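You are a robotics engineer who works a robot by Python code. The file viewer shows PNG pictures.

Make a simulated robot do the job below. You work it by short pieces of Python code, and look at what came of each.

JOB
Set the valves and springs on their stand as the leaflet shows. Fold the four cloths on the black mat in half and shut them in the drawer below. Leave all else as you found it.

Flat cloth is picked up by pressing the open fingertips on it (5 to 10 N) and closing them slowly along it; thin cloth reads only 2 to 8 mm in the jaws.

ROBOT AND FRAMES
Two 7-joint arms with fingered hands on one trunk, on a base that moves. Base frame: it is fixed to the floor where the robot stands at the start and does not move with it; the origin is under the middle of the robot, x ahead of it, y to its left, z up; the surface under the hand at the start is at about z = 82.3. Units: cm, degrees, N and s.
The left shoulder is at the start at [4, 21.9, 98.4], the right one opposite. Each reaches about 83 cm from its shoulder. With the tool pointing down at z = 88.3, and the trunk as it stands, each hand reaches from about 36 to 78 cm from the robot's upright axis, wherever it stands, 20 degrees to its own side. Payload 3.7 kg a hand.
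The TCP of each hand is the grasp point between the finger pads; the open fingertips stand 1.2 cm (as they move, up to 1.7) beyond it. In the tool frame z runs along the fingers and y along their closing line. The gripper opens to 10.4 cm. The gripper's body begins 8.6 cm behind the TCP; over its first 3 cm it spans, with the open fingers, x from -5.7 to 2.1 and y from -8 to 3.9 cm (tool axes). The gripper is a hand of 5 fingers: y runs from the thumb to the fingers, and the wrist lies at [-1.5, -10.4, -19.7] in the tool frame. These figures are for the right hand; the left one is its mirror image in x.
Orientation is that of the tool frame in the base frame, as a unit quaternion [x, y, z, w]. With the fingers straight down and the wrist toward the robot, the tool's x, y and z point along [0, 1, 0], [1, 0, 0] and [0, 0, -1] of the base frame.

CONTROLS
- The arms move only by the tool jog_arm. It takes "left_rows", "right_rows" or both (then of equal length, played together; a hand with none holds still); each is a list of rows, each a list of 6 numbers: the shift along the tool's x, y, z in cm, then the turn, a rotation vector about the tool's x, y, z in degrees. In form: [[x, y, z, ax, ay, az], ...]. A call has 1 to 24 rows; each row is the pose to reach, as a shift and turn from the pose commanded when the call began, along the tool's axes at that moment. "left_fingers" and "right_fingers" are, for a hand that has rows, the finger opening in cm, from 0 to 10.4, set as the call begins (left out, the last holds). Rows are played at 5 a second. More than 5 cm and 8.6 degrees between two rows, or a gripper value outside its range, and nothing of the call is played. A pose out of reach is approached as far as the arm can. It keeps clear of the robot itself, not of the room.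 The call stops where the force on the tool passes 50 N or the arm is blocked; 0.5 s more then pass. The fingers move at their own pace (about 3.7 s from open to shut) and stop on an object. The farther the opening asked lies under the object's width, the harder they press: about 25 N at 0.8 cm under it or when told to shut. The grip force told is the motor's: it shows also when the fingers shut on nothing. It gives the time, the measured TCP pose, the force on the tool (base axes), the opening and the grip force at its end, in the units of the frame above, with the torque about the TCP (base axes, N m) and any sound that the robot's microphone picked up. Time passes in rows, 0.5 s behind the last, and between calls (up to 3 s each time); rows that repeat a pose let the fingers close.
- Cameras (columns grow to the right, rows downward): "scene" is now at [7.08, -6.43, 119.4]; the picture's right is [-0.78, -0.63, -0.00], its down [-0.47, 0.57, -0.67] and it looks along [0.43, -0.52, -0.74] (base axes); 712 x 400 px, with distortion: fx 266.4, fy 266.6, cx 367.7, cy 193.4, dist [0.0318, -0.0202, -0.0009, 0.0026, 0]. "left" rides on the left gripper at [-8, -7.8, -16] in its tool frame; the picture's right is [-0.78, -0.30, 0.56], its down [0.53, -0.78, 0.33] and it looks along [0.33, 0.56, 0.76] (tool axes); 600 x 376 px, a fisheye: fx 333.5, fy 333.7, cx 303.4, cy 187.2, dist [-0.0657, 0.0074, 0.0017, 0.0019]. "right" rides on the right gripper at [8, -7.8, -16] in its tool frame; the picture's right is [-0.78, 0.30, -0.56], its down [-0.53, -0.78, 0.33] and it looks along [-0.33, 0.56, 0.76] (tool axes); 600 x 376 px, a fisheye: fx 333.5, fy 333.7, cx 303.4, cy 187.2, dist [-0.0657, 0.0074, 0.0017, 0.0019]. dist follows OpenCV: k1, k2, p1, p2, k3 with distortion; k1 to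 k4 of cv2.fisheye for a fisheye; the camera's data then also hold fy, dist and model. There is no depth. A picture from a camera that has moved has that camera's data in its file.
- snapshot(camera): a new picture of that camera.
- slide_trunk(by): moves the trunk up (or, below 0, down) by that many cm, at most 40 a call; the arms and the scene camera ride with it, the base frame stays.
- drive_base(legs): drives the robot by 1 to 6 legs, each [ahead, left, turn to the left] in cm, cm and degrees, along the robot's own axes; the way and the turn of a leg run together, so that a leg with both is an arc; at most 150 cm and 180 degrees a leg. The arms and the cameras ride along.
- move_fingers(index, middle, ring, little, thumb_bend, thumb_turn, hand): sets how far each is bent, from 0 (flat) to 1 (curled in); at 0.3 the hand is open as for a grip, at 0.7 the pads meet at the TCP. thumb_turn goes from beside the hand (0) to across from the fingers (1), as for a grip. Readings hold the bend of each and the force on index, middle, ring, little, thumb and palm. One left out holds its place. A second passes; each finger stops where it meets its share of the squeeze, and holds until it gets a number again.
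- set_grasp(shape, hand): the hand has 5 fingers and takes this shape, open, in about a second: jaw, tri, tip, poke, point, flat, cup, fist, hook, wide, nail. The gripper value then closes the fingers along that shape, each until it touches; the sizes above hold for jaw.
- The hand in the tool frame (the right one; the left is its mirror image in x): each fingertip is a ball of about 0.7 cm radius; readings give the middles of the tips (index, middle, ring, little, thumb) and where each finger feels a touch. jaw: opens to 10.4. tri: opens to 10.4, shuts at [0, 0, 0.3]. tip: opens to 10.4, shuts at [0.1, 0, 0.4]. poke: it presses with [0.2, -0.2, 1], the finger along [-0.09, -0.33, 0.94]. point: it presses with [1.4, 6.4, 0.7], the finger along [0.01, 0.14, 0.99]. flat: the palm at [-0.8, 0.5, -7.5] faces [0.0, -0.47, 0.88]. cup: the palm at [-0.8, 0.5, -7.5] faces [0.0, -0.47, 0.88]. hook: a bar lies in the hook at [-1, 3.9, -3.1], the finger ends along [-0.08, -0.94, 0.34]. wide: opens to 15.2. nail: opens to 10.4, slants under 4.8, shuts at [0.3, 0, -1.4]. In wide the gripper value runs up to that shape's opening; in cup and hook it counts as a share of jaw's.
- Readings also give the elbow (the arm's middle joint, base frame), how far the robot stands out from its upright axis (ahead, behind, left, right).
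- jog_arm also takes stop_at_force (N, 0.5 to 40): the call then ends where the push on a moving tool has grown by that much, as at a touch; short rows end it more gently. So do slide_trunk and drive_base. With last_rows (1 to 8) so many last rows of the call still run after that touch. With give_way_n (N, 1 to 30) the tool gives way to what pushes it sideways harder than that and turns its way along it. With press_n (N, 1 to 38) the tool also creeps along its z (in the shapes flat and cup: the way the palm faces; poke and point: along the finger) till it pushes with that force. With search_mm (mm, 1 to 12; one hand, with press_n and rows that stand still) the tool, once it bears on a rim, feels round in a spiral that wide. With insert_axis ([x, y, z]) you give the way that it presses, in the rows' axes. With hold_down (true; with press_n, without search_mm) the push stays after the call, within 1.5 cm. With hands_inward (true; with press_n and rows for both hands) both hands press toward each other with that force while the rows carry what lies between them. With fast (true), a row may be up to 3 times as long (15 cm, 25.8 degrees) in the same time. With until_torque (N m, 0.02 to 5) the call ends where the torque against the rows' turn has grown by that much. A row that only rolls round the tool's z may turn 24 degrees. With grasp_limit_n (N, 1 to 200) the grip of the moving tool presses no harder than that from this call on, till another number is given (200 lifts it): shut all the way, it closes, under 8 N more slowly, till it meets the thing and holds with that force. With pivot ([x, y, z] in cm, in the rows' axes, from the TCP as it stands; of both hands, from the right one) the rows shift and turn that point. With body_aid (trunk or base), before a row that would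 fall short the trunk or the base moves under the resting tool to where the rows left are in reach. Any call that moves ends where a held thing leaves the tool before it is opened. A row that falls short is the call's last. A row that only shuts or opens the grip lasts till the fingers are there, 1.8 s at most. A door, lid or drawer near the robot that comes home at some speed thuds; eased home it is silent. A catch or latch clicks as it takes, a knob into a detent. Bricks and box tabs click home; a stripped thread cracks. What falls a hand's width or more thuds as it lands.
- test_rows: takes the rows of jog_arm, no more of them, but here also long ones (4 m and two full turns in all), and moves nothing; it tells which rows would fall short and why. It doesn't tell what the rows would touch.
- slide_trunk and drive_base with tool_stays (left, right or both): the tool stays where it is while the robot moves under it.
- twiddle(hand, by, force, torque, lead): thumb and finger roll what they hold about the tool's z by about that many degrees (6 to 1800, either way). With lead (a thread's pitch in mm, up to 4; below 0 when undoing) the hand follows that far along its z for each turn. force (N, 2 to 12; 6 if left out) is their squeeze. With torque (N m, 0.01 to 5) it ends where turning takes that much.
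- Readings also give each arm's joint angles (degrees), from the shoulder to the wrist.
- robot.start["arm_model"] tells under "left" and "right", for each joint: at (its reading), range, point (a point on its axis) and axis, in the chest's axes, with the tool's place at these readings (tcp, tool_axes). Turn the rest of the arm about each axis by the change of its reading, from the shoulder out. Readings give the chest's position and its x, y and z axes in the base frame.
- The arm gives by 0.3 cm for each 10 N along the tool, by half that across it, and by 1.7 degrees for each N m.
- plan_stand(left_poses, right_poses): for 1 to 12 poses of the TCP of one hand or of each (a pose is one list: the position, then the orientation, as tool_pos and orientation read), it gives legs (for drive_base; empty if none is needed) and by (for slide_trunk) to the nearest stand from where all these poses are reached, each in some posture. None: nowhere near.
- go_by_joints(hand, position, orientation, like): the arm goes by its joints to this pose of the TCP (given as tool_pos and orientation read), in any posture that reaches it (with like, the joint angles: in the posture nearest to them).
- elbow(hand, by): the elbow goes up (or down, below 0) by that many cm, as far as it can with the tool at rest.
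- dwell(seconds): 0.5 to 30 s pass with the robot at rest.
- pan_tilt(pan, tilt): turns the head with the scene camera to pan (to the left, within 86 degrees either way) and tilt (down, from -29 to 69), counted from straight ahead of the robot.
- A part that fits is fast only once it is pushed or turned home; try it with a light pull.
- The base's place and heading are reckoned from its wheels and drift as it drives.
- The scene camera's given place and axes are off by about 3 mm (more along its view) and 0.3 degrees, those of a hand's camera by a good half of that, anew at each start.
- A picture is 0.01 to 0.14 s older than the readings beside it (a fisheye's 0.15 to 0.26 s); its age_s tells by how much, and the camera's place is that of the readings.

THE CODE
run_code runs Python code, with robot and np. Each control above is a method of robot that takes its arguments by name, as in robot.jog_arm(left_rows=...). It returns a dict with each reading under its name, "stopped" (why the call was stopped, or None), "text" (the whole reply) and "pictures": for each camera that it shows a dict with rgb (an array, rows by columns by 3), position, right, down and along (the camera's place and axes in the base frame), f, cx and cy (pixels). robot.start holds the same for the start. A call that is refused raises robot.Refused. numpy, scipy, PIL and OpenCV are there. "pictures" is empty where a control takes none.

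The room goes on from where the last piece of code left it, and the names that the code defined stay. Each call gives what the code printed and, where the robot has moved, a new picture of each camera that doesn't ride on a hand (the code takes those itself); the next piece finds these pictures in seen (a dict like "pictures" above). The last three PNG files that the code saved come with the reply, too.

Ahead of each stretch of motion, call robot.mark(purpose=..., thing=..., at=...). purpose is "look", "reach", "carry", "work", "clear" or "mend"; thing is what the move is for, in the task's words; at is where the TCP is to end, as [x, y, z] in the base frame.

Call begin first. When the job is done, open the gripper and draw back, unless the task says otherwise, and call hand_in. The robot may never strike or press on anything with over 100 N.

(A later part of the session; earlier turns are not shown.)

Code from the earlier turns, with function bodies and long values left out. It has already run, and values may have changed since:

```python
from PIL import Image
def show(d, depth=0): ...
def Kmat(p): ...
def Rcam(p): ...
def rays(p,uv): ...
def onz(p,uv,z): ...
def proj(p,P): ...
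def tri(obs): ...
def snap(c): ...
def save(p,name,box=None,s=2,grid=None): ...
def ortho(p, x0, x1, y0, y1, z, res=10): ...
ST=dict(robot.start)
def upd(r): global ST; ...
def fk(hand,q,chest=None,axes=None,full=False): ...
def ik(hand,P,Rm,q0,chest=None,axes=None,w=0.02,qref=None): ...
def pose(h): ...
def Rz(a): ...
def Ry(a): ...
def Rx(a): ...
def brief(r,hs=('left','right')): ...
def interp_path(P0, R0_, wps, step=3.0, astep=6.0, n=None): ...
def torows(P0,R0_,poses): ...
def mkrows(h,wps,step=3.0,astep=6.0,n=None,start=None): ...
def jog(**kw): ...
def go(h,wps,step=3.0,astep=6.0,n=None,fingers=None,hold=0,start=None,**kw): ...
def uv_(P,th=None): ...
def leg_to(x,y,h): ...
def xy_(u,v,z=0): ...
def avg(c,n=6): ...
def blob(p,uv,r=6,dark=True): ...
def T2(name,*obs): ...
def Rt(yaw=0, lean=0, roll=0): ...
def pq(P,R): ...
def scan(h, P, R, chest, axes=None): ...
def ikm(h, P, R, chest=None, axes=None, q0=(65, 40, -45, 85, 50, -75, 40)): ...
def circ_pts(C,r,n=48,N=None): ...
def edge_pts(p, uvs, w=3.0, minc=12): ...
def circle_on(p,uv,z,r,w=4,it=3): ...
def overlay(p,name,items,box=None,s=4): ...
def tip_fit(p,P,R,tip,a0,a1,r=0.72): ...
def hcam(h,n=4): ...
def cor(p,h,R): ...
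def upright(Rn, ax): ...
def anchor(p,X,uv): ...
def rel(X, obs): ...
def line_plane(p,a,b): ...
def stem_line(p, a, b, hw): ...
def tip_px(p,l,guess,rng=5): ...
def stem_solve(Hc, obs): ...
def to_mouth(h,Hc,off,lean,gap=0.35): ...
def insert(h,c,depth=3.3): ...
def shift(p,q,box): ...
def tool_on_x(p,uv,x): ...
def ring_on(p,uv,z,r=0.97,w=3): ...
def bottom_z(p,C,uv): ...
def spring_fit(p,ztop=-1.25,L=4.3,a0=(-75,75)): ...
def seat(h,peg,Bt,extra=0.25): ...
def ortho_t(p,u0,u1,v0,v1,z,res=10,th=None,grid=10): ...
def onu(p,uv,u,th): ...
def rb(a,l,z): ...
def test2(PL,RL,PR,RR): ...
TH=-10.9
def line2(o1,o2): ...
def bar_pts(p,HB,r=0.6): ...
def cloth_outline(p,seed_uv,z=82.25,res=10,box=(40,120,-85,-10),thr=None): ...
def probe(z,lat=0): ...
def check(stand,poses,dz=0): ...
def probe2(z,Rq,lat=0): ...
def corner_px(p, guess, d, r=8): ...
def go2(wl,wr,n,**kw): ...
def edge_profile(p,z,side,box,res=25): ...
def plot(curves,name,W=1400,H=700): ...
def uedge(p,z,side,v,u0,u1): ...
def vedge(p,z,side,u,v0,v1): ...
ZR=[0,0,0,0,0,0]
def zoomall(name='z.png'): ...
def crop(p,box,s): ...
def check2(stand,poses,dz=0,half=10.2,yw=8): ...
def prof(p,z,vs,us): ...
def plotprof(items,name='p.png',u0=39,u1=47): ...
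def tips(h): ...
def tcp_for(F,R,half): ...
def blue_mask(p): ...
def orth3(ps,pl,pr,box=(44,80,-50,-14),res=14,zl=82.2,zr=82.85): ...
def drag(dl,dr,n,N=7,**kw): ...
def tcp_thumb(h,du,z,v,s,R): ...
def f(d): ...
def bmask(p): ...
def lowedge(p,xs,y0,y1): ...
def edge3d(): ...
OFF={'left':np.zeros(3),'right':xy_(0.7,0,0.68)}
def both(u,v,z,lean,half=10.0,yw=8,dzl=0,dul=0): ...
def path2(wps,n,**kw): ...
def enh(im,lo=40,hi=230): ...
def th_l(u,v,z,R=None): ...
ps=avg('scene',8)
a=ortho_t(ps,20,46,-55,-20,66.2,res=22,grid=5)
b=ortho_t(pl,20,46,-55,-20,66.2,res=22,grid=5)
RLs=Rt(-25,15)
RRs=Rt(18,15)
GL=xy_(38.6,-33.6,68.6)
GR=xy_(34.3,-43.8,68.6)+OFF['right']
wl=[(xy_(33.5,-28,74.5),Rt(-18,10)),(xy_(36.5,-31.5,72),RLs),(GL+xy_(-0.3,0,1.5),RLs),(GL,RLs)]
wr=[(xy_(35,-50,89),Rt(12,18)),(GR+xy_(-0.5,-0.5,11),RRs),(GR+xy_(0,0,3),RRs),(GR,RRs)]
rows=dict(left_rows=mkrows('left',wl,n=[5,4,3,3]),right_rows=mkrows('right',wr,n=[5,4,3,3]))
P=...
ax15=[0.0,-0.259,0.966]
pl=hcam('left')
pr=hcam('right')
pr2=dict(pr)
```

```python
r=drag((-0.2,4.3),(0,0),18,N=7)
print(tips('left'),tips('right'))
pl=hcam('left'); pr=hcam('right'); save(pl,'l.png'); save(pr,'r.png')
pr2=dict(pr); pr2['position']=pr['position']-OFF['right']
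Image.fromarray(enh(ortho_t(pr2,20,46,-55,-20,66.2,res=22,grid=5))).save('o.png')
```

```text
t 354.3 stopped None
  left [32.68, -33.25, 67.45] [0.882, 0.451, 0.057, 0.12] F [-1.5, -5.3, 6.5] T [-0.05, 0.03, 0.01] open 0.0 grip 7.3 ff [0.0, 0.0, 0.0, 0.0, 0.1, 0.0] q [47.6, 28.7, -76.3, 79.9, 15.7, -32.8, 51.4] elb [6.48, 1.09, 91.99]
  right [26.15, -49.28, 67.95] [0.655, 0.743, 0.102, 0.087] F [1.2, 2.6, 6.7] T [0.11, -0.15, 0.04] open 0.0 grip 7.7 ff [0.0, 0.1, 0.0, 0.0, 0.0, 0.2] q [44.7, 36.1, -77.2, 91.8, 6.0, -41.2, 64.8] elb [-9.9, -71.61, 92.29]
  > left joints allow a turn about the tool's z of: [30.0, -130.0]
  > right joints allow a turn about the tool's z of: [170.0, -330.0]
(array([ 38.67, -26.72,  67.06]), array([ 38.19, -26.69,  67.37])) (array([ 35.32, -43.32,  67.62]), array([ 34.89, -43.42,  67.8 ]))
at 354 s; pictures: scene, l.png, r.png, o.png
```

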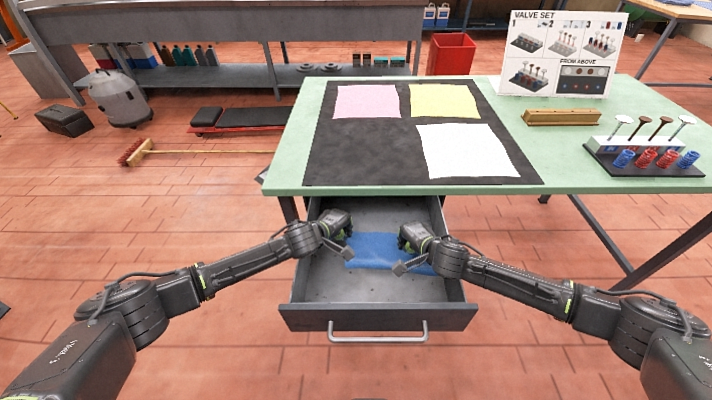

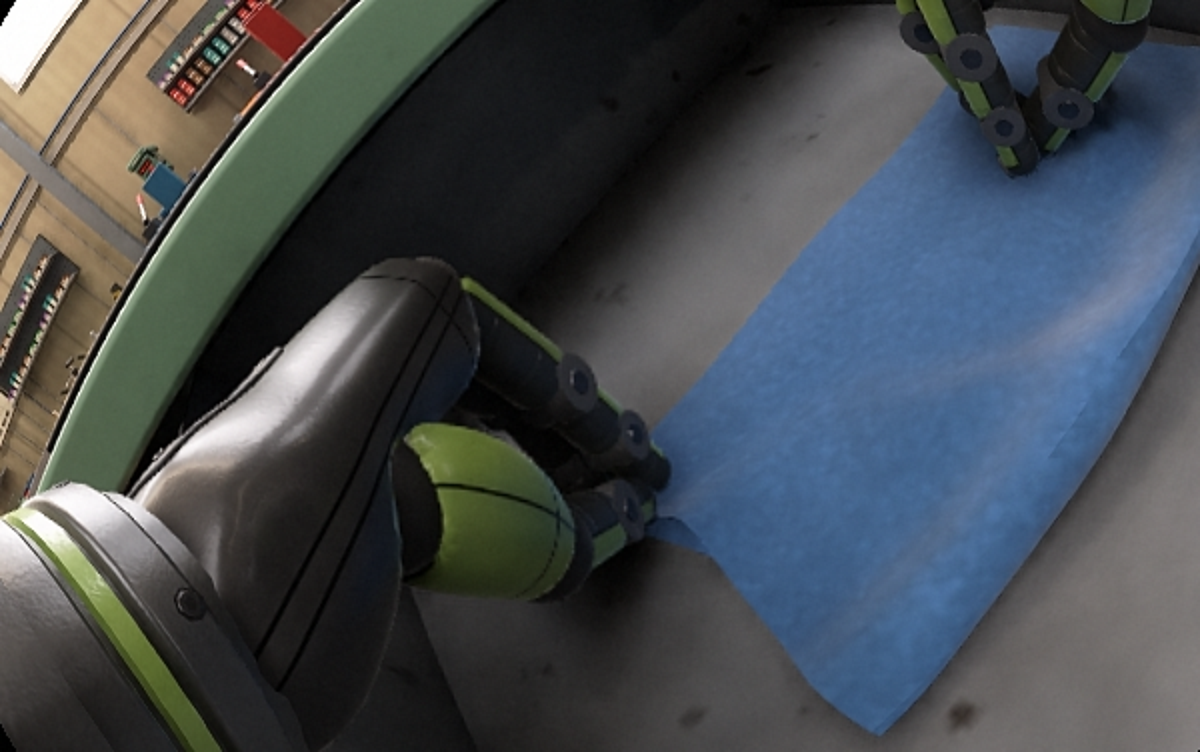

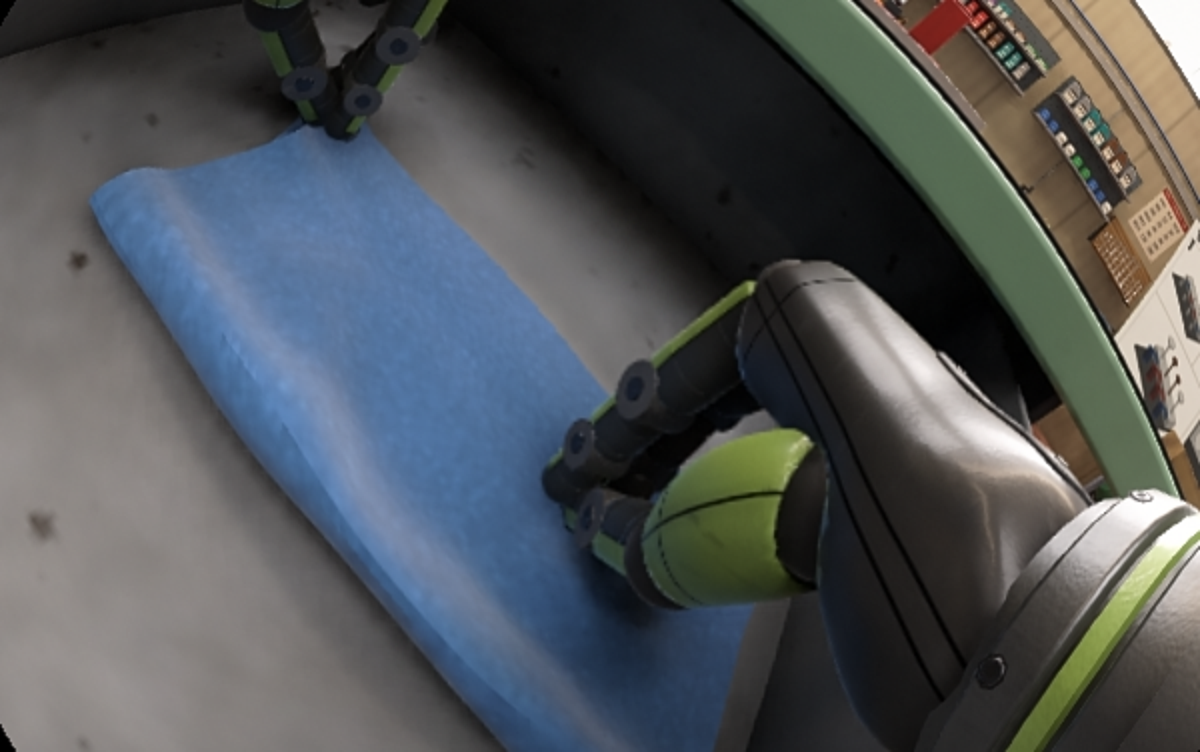

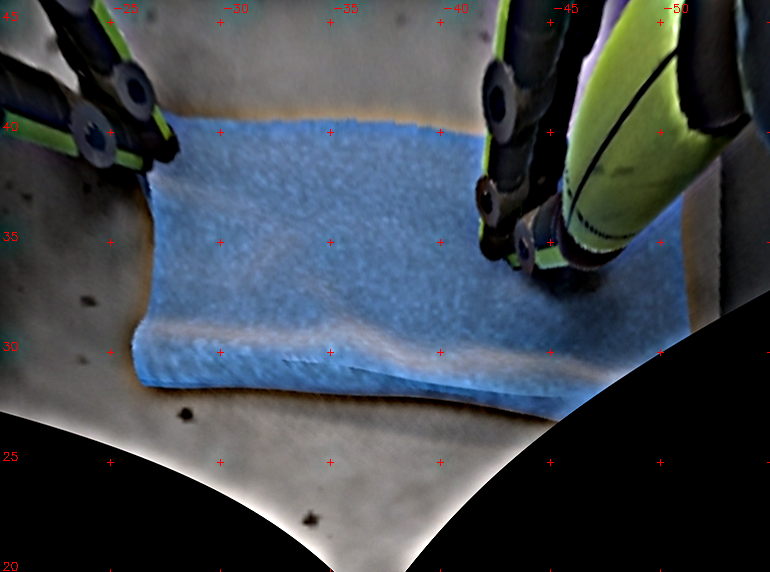

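```python
ps=avg('scene'); pl=hcam('left'); pr=hcam('right')
save(ps,'s.png',s=2); save(pl,'l.png',s=2); save(pr,'r.png',s=2)
for h in('left','right'): print(h,uv_(pose(h)[0]),tips(h))
```

```text
left [ 38.38 -26.47  67.45] (array([ 38.67, -26.72,  67.06]), array([ 38.19, -26.69,  67.37]))
right [ 35.   -43.45  67.95] (array([ 35.32, -43.32,  67.62]), array([ 34.89, -43.42,  67.8 ]))
at 354 s; pictures: s.png, l.png, r.png
```

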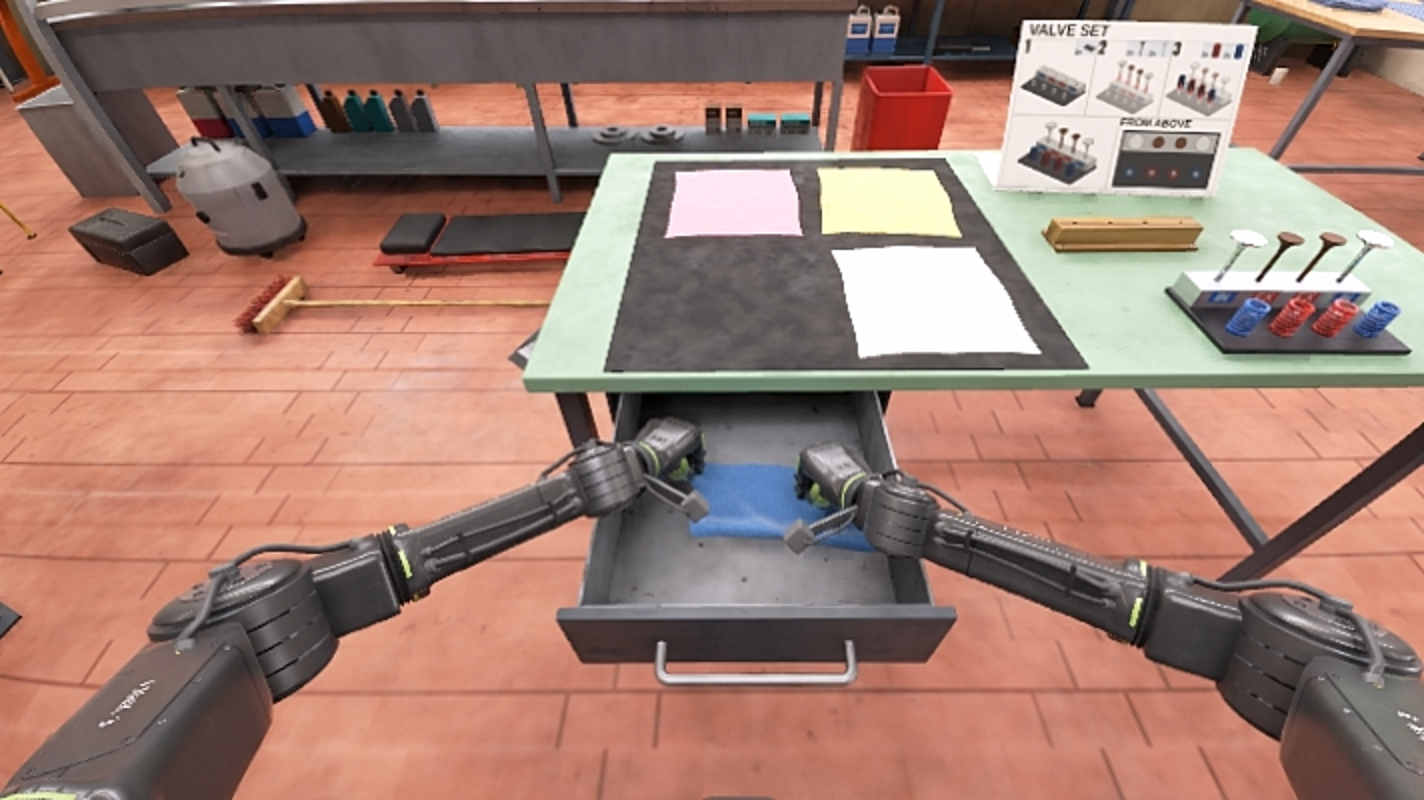

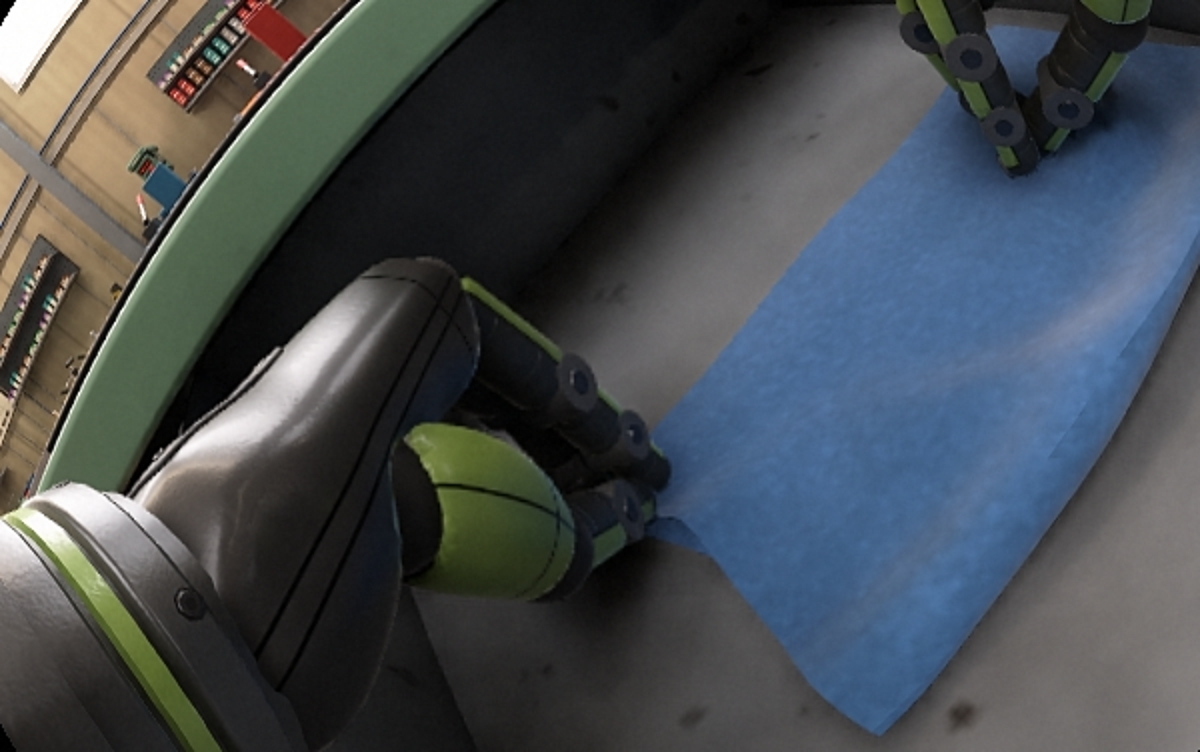

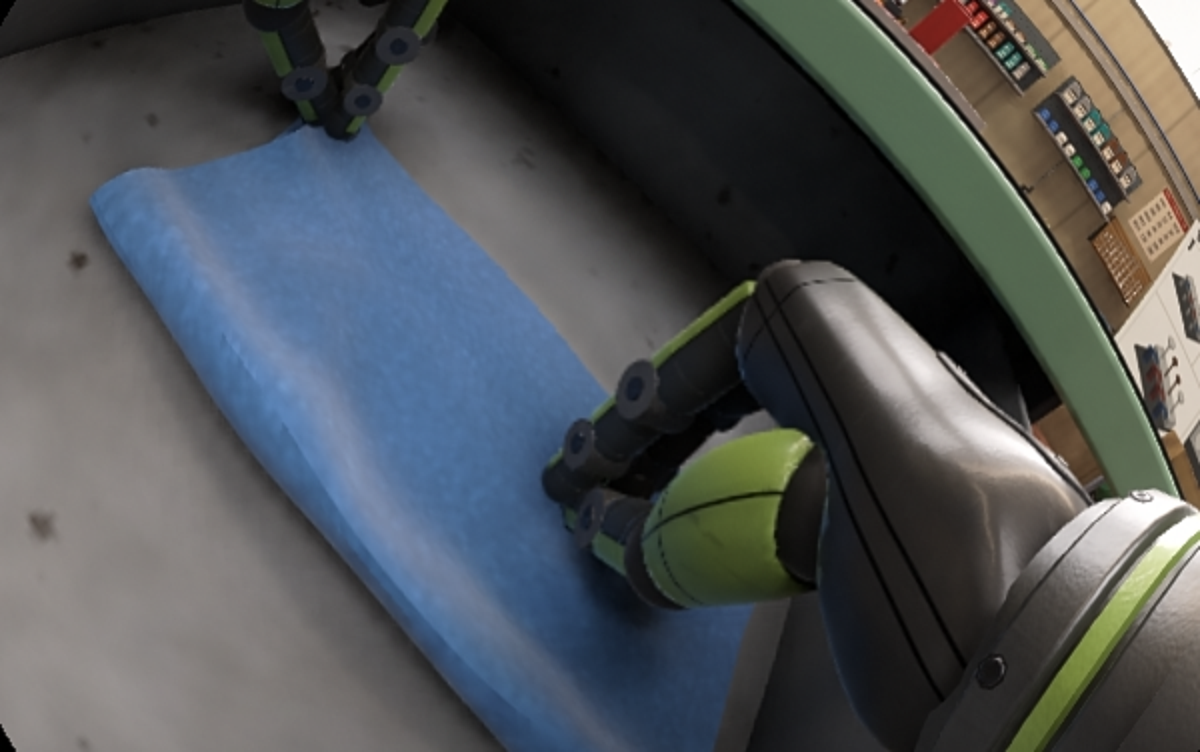

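```python
print(ST['stands out'],ST['chest position'],ST['robot x, y, heading'],ST['trunk travel left (down, up)'])
Pl,Rl=pose('left'); Pr,Rr=pose('right')
vb=-33.38
eL=xy_(34,vb+10.1,88.5)+OFF['left']; eR=xy_(34,vb-10.1,88.5)+OFF['right']
robot.mark(purpose='clear',thing='blue cloth',at=[float(x) for x in eL])
r=go2([(Pl+[0,0,1.5],Rl),(Pl+xy_(-1.2,0,3.2),Rl)],[(Pr+[0,0,1.5],Rr),(Pr+xy_(-0.3,0,3.2),Rr)],4)
r=go2([(xy_(33,-25.5,74),Rt(-18,17)),(xy_(31.5,-24,82),Rt(-11,24)),(eL,Rt(-8,30))],
      [(xy_(32.5,-43.5,74)+OFF['right'],Rt(14,17)),(xy_(31.5,-43.5,82)+OFF['right'],Rt(10,24)),(eR,Rt(8,30))],11,left_fingers=10.4,right_fingers=10.4,stop_at_force=None) if False else None
```

```text
[62.0, 38.0, 43.0, 46.0] [-25.21, -28.94, 110.95] [-25.3, -29.11, -11.1] [-34.7, 12.4]
Traceback (most recent call last):
  File "code156", line 7, in <module>
    r=go2([(Pl+[0,0,1.5],Rl),(Pl+xy_(-1.2,0,3.2),Rl)],[(Pr+[0,0,1.5],Rr),(Pr+xy_(-0.3,0,3.2),Rr)],4)
  File "code84", line 4, in go2
    return jog(left_rows=mkrows('left',wl,n=n),right_rows=mkrows('right',wr,n=n),**kw)
                         ~~~~~~^^^^^^^^^^^^^^^
  File "code4", line 19, in mkrows
    return torows(P0,R0_,interp_path(P0,R0_,wps,step,astep,n))
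                         ~~~~~~~~~~~^^^^^^^^^^^^^^^^^^^^^^^^^
  File "code4", line 10, in interp_path
    k=max(1,int(np.ceil(max(d/st,a/astep)-1e-6))) if n is None else n[i]
                                                                    ~^^^
TypeError: 'int' object is not subscriptable
at 354 s; pictures: none, as the robot has not moved
```

```python
robot.mark(purpose='clear',thing='blue cloth',at=[float(x) for x in eL])
r=go2([(Pl+[0,0,1.5],Rl),(Pl+xy_(-1.2,0,3.4),Rl)],[(Pr+[0,0,1.5],Rr),(Pr+xy_(-0.3,0,3.4),Rr)],[2,2])
pl=hcam('left'); pr=hcam('right'); save(pl,'l.png',s=1.5); save(pr,'r.png',s=1.5)
```

```text
t 356.3 stopped None
  left [31.58, -32.65, 70.36] [0.882, 0.453, 0.059, 0.115] F [0.3, 0.1, 0.1] T [-0.01, 0.04, -0.02] open 0.0 grip 2.5 ff [0.0, 0.0, 0.0, 0.0, 0.0, 0.0] q [48.7, 32.1, -75.5, 88.2, 17.3, -38.9, 51.2] elb [6.5, 2.8, 92.98]
  right [25.8, -49.57, 70.79] [0.656, 0.743, 0.097, 0.086] F [-0.4, -0.4, -1.0] T [0.1, -0.15, 0.03] open 0.0 grip 3.2 ff [0.0, 0.1, 0.0, 0.1, 0.0, 0.1] q [47.0, 38.6, -76.7, 97.3, 9.9, -45.4, 62.7] elb [-9.89, -72.72, 93.6]
  > left joints allow a turn about the tool's z of: [30.0, -160.0]
  > right joints allow a turn about the tool's z of: [180.0, -40.0]
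at 356 s; pictures: scene, l.png, r.png
```

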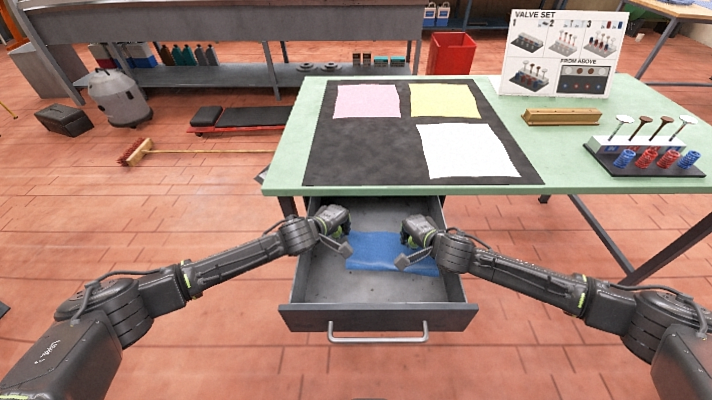

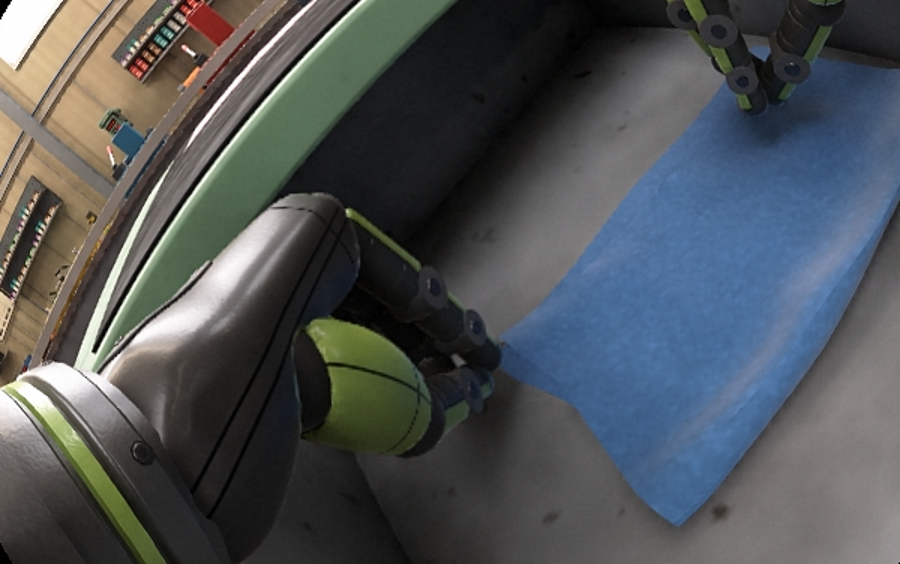

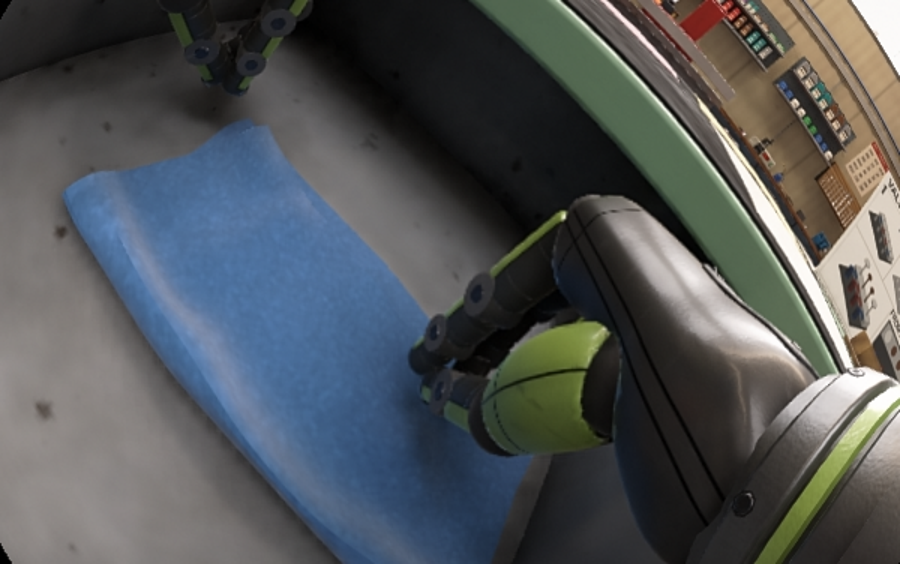

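```python
vb=-33.38
eL=xy_(41,vb+10.8,87.5)+OFF['left']; eR=xy_(41,vb-10.8,87.5)+OFF['right']
robot.mark(purpose='clear',thing='blue cloth',at=[float(x) for x in eL])
r=go2([(xy_(33.5,-25.5,73.5),Rt(-20,16)),(xy_(32.5,-24,80),Rt(-13,19)),(xy_(35.5,-23,85.5),Rt(-9,21)),(eL,Rt(-8,22))],
      [(xy_(32.5,-43.5,73.5)+OFF['right'],Rt(15,16)),(xy_(32.5,-43.7,80)+OFF['right'],Rt(11,19)),(xy_(35.5,-44,85.5)+OFF['right'],Rt(9,21)),(eR,Rt(8,22))],[3,3,3,3],left_fingers=10.4,right_fingers=10.4)
ps=avg('scene'); ps_blue=ps
Image.fromarray(ortho_t(ps,12,46,-58,-12,66.3,res=20,grid=5)).save('o.png')
```

```text
t 359.4 stopped None
  left [35.97, -29.9, 87.55] [0.798, 0.571, 0.112, 0.156] F [0.3, 0.2, -0.1] T [-0.03, 0.02, -0.02] open 10.35 grip 0.0 ff [0.0, 0.0, 0.0, 0.1, 0.1, 0.0] q [57.5, 34.7, -64.0, 103.1, 17.2, -65.1, 58.4] elb [8.81, 3.8, 97.2]
  right [32.55, -51.25, 88.24] [0.71, 0.678, 0.131, 0.138] F [-0.6, -0.4, -0.9] T [0.05, -0.16, 0.03] open 9.69 grip 0.1 ff [0.0, 0.0, 0.0, 0.0, 0.1, 0.0] q [62.2, 36.3, -68.4, 102.1, 20.1, -63.4, 60.5] elb [-5.2, -72.61, 99.21]
  > left joints allow a turn about the tool's z of: [200.0, -80.0]
  > right joints allow a turn about the tool's z of: [140.0, -190.0]
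at 359 s; pictures: scene, o.png
```

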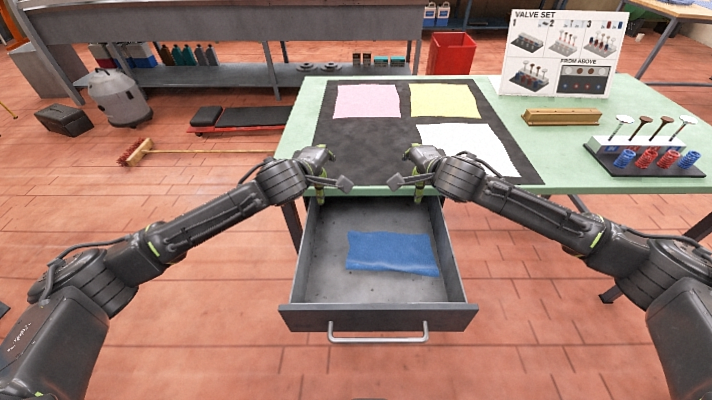

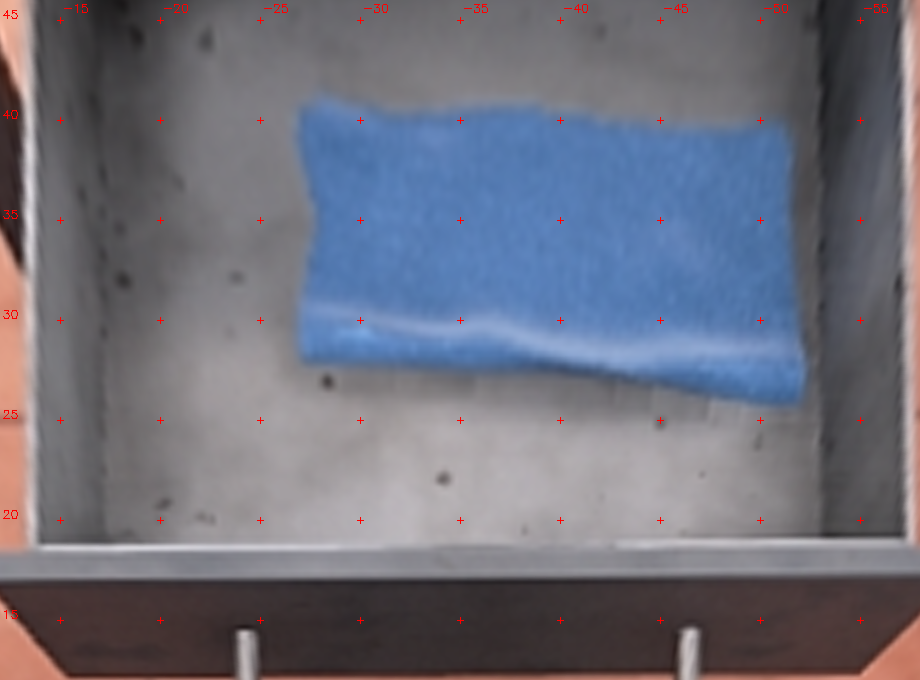

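```python
tgt=xy_(-19.34,-63.2)
leg=leg_to(tgt[0],tgt[1],TH); print(leg)
robot.mark(purpose='reach',thing='white cloth',at=[float(x) for x in xy_(41,-52.4,87.5)])
r=upd(robot.drive_base(legs=[leg])); brief(r)
print(uv_(np.r_[ST['robot x, y, heading'][:2],0]),ST['robot x, y, heading'])
ps=avg('scene'); pl=hcam('left'); pr=hcam('right')
orth3(ps,pl,pr,box=(40,62,-82,-44),res=20)
save(ps,'s.png',s=2)
```

```text
[0.05, -29.83, 0.2]
t 362.0 stopped None
  left [30.49, -58.8, 87.51] [0.797, 0.573, 0.112, 0.156] F [0.0, 0.2, 0.0] T [-0.03, 0.01, -0.03] open 10.35 grip 0.0 ff [0.1, 0.1, 0.0, 0.1, 0.0, 0.0] q [57.5, 34.7, -64.0, 103.1, 17.1, -65.1, 58.4] elb [3.19, -25.2, 97.21]
  right [27.15, -80.21, 88.23] [0.71, 0.678, 0.131, 0.137] F [-0.7, -0.4, -0.9] T [0.06, -0.17, 0.02] open 9.69 grip 0.2 ff [0.0, 0.1, 0.0, 0.0, 0.1, 0.0] q [62.2, 36.3, -68.4, 102.1, 20.1, -63.4, 60.5] elb [-10.51, -101.69, 99.2]
[-19.14 -62.88   0.  ] [-30.69, -58.13, -10.7]
at 362 s; pictures: scene, o.png, s.png
```

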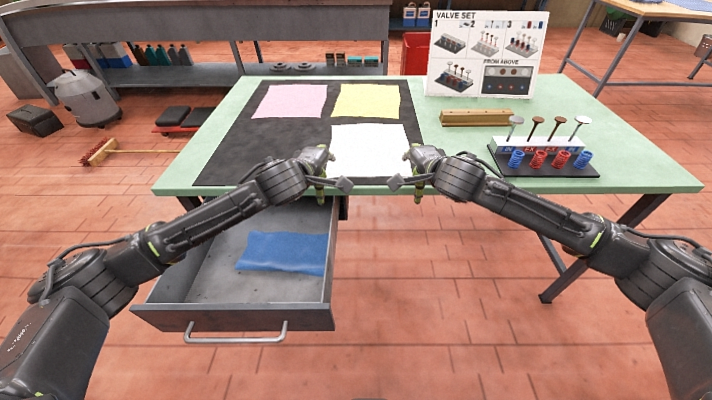

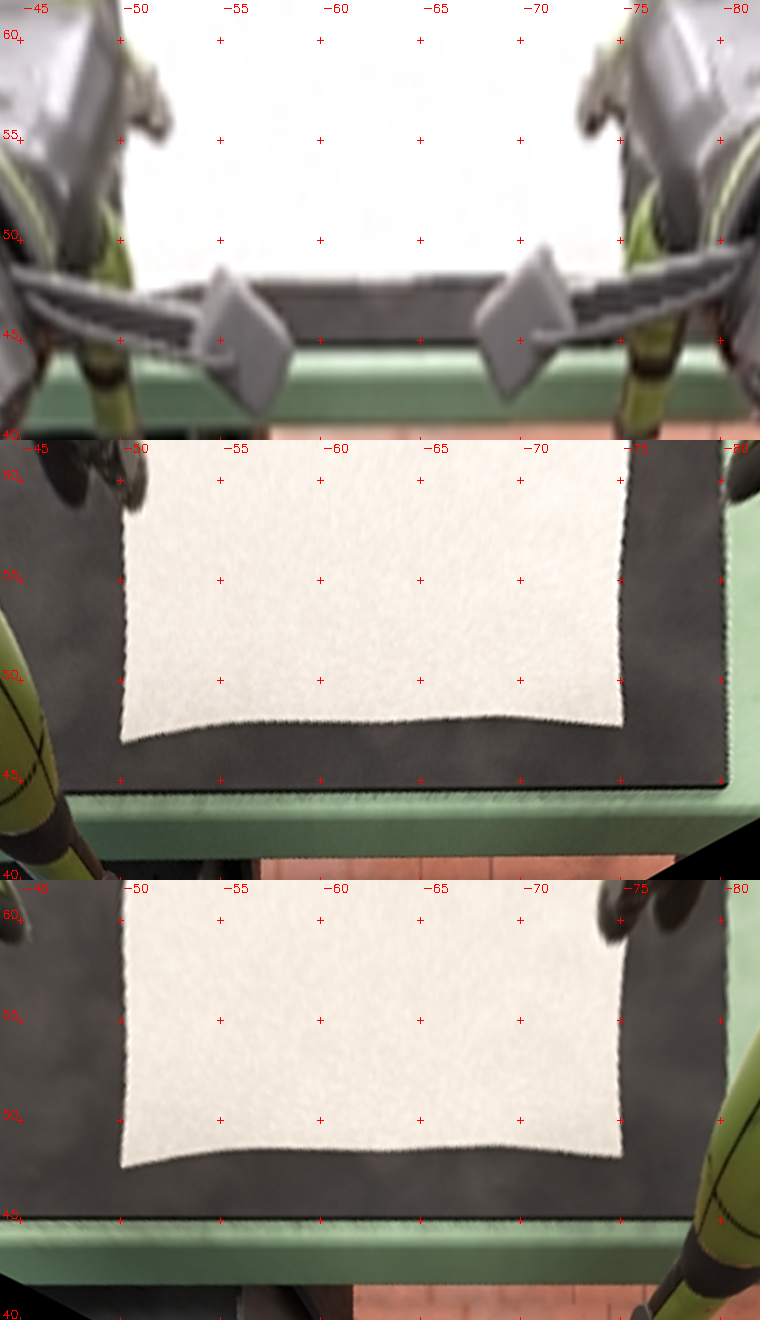

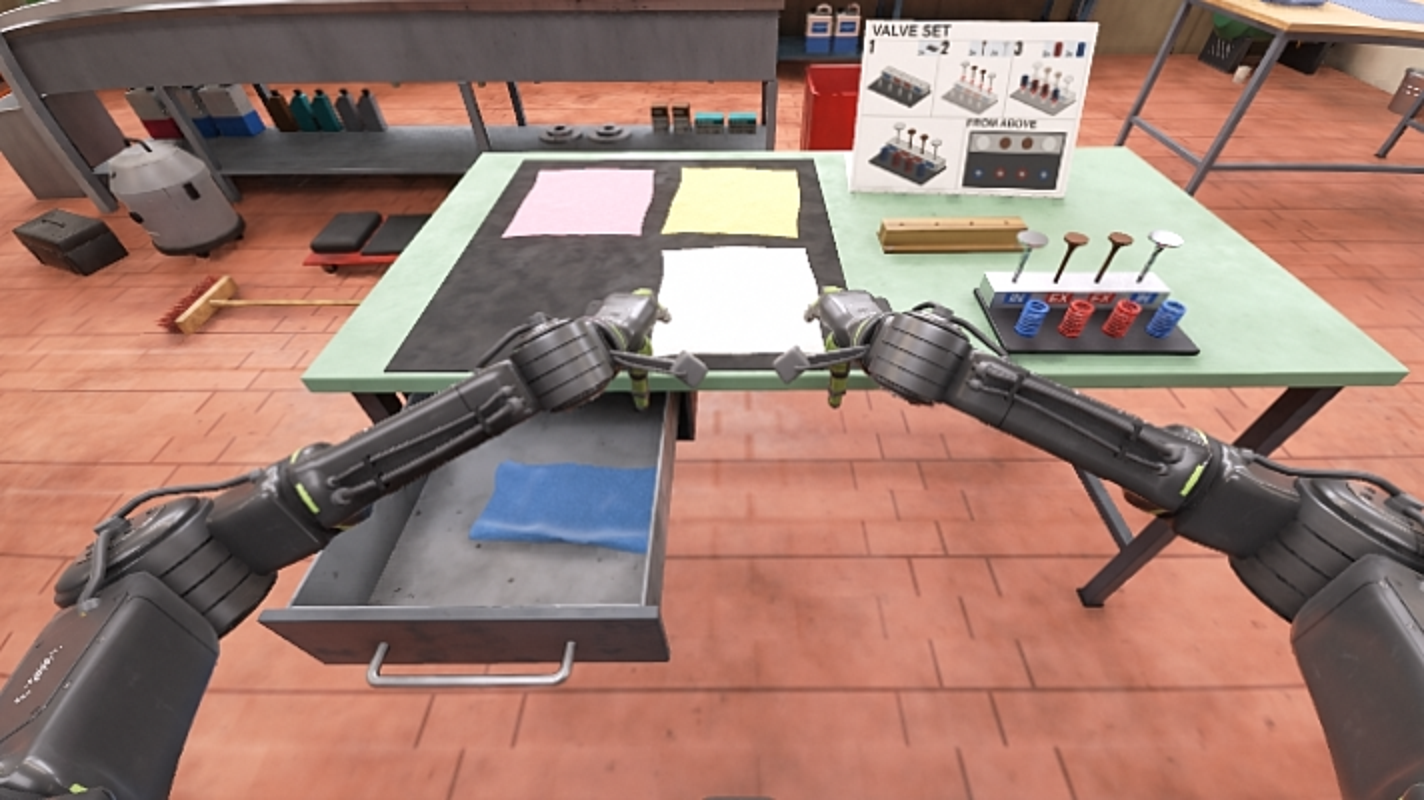

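```python
for nm,p,z,dz in(('L',pl,82.2,0),('R',pr,82.85,0.68)):
    print(nm,'near edge',[round(uedge(p,z,'near',v,46,50.5),2) for v in(-52.5,-62,-72.7)] if False else '')
```

```text
L near edge 
R near edge 
at 362 s; pictures: none, as the robot has not moved
```

```python
for nm,p,z,dz in(('L',pl,82.2,0),('R',pr,82.85,0.68)):
    print(nm,'near edge',[round(uedge(p,z,'near',v,46,50.5),2) for v in(-52.5,-62,-72.7)],'left',round(vedge(p,z,'left',51,-52,-48.5),2),'right',round(vedge(p,z,'right',51,-77,-73),2),
      'mat edge',[round(uedge(p,81.85+dz,'far',v,43.8+dz,46+dz),2) for v in(-55,-62,-70)],
      'face low',[round(uedge(p,78.7+dz,'near' if False else 'far',v,42.3+dz,44.8+dz),2) for v in(-64,-70)])
```

```text
L near edge [np.float64(47.41), np.float64(47.92), np.float64(47.92)] left -50.26 right -74.96 mat edge [np.float64(44.65), np.float64(44.71), np.float64(44.79)] face low [np.float64(44.0), np.float64(44.06)]
R near edge [np.float64(48.12), np.float64(48.51), np.float64(48.37)] left -50.22 right -74.94 mat edge [np.float64(45.28), np.float64(45.28), np.float64(45.27)] face low [np.float64(44.57), np.float64(44.58)]
at 362 s; pictures: none, as the robot has not moved
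```

```python
for nm,p in(('before',ps_blue),('now',ps)):
    print(nm,[(v,round(float(uedge(p,81.85,'far',v,43.6,46.5)),2)) for v in(-33,-35,-62,-64,-72,-76)])
    print('  far cloth near edges',[(v,round(float(uedge(p,82.25,'near',v,78,84)),2)) for v in(-30,-40,-60,-70)])
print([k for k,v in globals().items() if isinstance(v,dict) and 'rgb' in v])
```

```text
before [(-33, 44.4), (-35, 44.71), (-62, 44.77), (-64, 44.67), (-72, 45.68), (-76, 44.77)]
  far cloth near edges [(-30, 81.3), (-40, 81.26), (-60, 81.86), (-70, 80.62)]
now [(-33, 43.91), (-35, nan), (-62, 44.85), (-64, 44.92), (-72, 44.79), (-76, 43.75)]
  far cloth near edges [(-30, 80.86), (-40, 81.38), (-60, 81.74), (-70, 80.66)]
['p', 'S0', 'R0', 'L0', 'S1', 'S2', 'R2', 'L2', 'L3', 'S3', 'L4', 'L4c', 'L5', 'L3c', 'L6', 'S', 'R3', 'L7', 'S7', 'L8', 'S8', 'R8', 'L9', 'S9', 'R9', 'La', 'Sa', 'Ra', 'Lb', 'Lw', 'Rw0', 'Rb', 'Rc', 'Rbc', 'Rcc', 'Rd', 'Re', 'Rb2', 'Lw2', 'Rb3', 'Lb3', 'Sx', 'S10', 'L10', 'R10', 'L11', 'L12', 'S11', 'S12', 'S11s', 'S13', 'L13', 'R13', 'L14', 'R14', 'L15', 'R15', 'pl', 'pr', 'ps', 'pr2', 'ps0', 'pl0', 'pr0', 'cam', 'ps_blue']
at 362 s; pictures: none, as the robot has not moved
```

```python
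FACE={'left':43.75,'right':44.45}
RL22,RR22=Rt(-8,22),Rt(8,22)
TL=tcp_for((50.7,-52.6,83.2),RL22,5.9); TR=tcp_for((51.6,-72.6,83.9),RR22,5.6)
robot.mark(purpose='reach',thing='white cloth',at=[float(x) for x in TL])
r=go2([(TL+xy_(-0.3,0,2.0),RL22),(TL,RL22)],[(TR+xy_(-0.3,0,2.0),RR22),(TR,RR22)],[3,2])
print(tips('left'),tips('right'))
ax22=[0.0]+[float(x) for x in np.round(RL22.T@np.array([0,0,-1.]),3)[1:]]
robot.mark(purpose='work',thing='white cloth',at=[float(x) for x in TL+xy_(-6.4,0,-0.6)])
r=jog(left_rows=[ZR]*5,right_rows=[ZR]*5,press_n=7,insert_axis=ax22)
print(tips('left'),tips('right'))
fl,fr=tips('left')[0],tips('right')[0]
if abs(fl[2]-82.66)<0.5 and abs(fr[2]-83.36)<0.5:
    r=drag((-4,0),(-4,0),20)
    print(tips('left'),tips('right'))
pl=hcam('left'); pr=hcam('right'); ps=avg('scene')
orth3(ps,pl,pr,box=(38,60,-82,-44),res=20)
```

```text
t 363.8 stopped None
  left [34.52, -59.43, 81.31] [0.8, 0.569, 0.11, 0.155] F [0.2, 0.3, 0.1] T [-0.01, 0.06, -0.03] open 10.35 grip 0.0 ff [0.0, 0.1, 0.0, 0.1, 0.1, 0.0] q [54.2, 29.8, -65.0, 88.1, 13.3, -52.8, 56.8] elb [3.0, -27.6, 95.1]
  right [31.62, -80.65, 82.14] [0.709, 0.679, 0.13, 0.137] F [-0.9, -0.5, -0.8] T [0.08, -0.18, 0.05] open 9.69 grip 0.0 ff [0.1, 0.0, 0.0, 0.1, 0.0, 0.0] q [58.7, 30.0, -69.3, 86.0, 15.6, -51.9, 59.2] elb [-9.31, -98.8, 96.9]
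  > left joints allow a turn about the tool's z of: [40.0, -130.0]
  > right joints allow a turn about the tool's z of: [120.0, -40.0]
(array([ 50.65, -52.68,  83.17]), array([ 39.76, -51.08,  78.89])) (array([ 51.79, -72.35,  84.08]), array([ 40.94, -73.89,  79.76]))
t 365.3 stopped None
  left [34.48, -59.41, 80.68] [0.798, 0.569, 0.113, 0.16] F [-0.6, 1.4, 5.1] T [-0.13, -0.24, 0.0] open 10.32 grip 0.0 ff [0.0, 0.0, 0.1, 0.1, 0.0, 0.0] q [53.2, 29.5, -64.9, 87.2, 11.5, -51.4, 57.6] elb [2.7, -27.69, 94.59]
  right [31.61, -80.62, 81.33] [0.708, 0.678, 0.136, 0.143] F [-3.2, -0.8, 5.6] T [0.04, -0.56, 0.03] open 9.66 grip 0.1 ff [0.0, 0.0, 0.0, 0.1, 0.1, 0.0] q [57.3, 29.6, -69.1, 85.0, 13.1, -50.3, 60.2] elb [-9.51, -98.51, 96.21]
  > left_mean force: [-0.51, 0.84, 3.21]
  > right_mean force: [-1.75, -0.69, 2.61]
  > left joints allow a turn about the tool's z of: [40.0, -130.0]
  > right joints allow a turn about the tool's z of: [120.0, -40.0]
(array([ 50.65, -52.63,  82.72]), array([ 39.74, -51.09,  78.19])) (array([ 51.8 , -72.36,  83.37]), array([ 40.97, -73.86,  78.85]))
t 369.8 stopped None
  left [30.9, -58.71, 80.73] [0.798, 0.568, 0.115, 0.164] F [5.2, -0.5, 7.8] T [-0.13, -0.32, -0.03] open 10.26 grip 0.1 ff [0.1, 0.0, 0.1, 0.0, 0.0, 0.0] q [49.1, 33.0, -63.9, 97.2, 7.9, -56.2, 60.4] elb [1.2, -25.59, 93.59]
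  right [27.96, -79.93, 81.41] [0.709, 0.676, 0.138, 0.144] F [3.2, -1.4, 7.3] T [0.11, -0.57, 0.0] open 9.66 grip 0.1 ff [0.5, 0.0, 0.0, 0.0, 0.1, 0.1] q [53.6, 33.3, -68.0, 95.4, 9.7, -55.8, 63.1] elb [-11.61, -100.0, 95.3]
  > right_touch: [[0.76, 5.3, 0.97], -, -, -, -]
  > left joints allow a turn about the tool's z of: [50.0, -170.0]
  > right joints allow a turn about the tool's z of: [160.0, -40.0]
(array([ 46.92, -52.58,  82.66]), array([ 36.12, -51.07,  78.2 ])) (array([ 47.94, -72.49,  83.27]), array([ 37.26, -73.84,  78.91]))
at 370 s; pictures: scene, o.png
```

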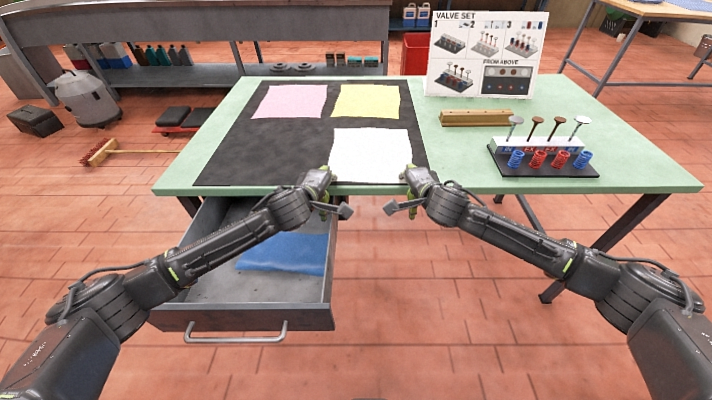

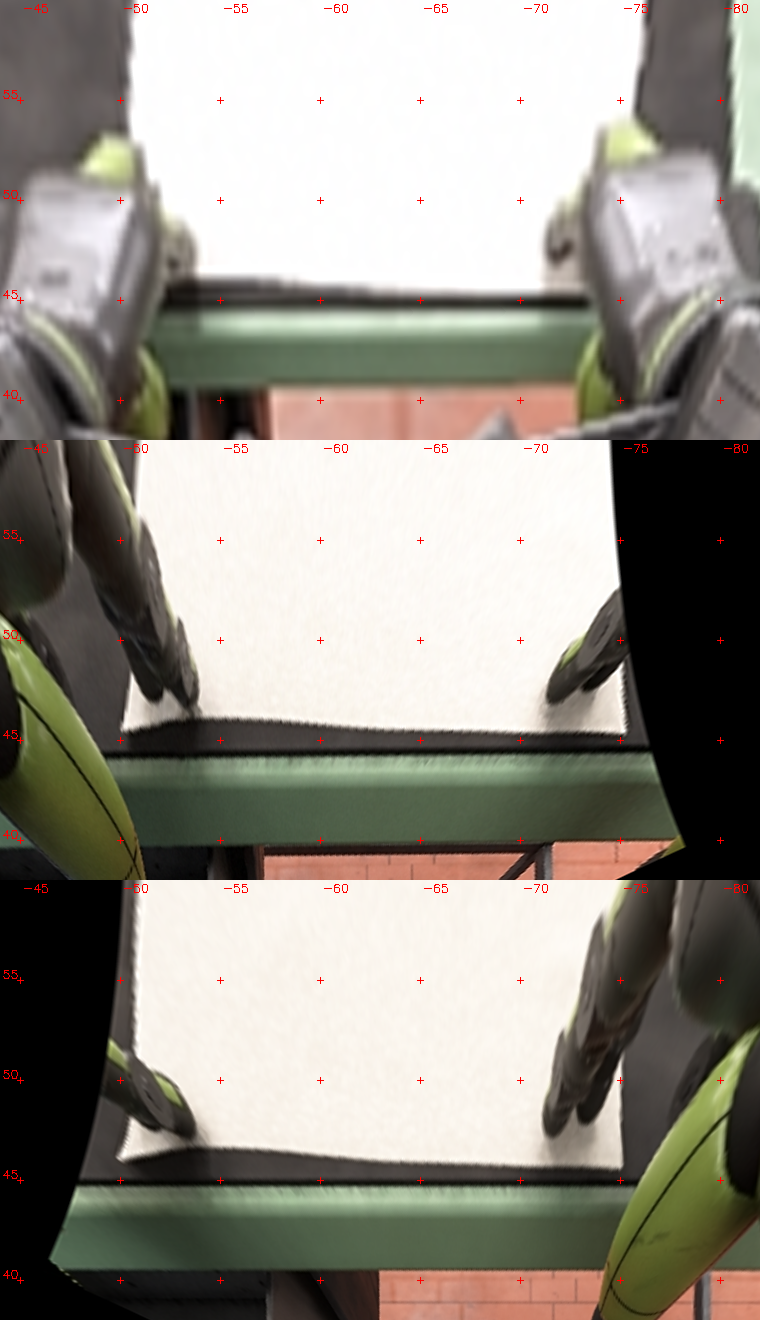

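```python
a=ortho_t(ps,10,46,-62,-42,76.8,res=20,grid=5); b=ortho_t(pr,10,46,-62,-42,77.5,res=20,grid=5); c=ortho_t(pl,10,46,-62,-42,76.8,res=20,grid=5)
Image.fromarray(np.hstack([a,b,c])).save('o.png')
save(pl,'l.png',s=2); save(pr,'r.png',s=2)
print(ST['left_fingertips'],ST['right_fingertips'])
```

```text
[[-0.87, 5.83, 0.34], [0.91, 5.86, 0.46], [2.51, -0.71, -5.56], [3.7, -0.68, -6.18], [-0.03, -5.94, 0.22]] [[0.8, 5.61, 0.37], [-0.92, 5.81, 0.45], [-2.5, -0.65, -5.51], [-3.6, -0.95, -6.16], [0.12, -5.9, 0.21]]
at 370 s; pictures: o.png, l.png, r.png
```

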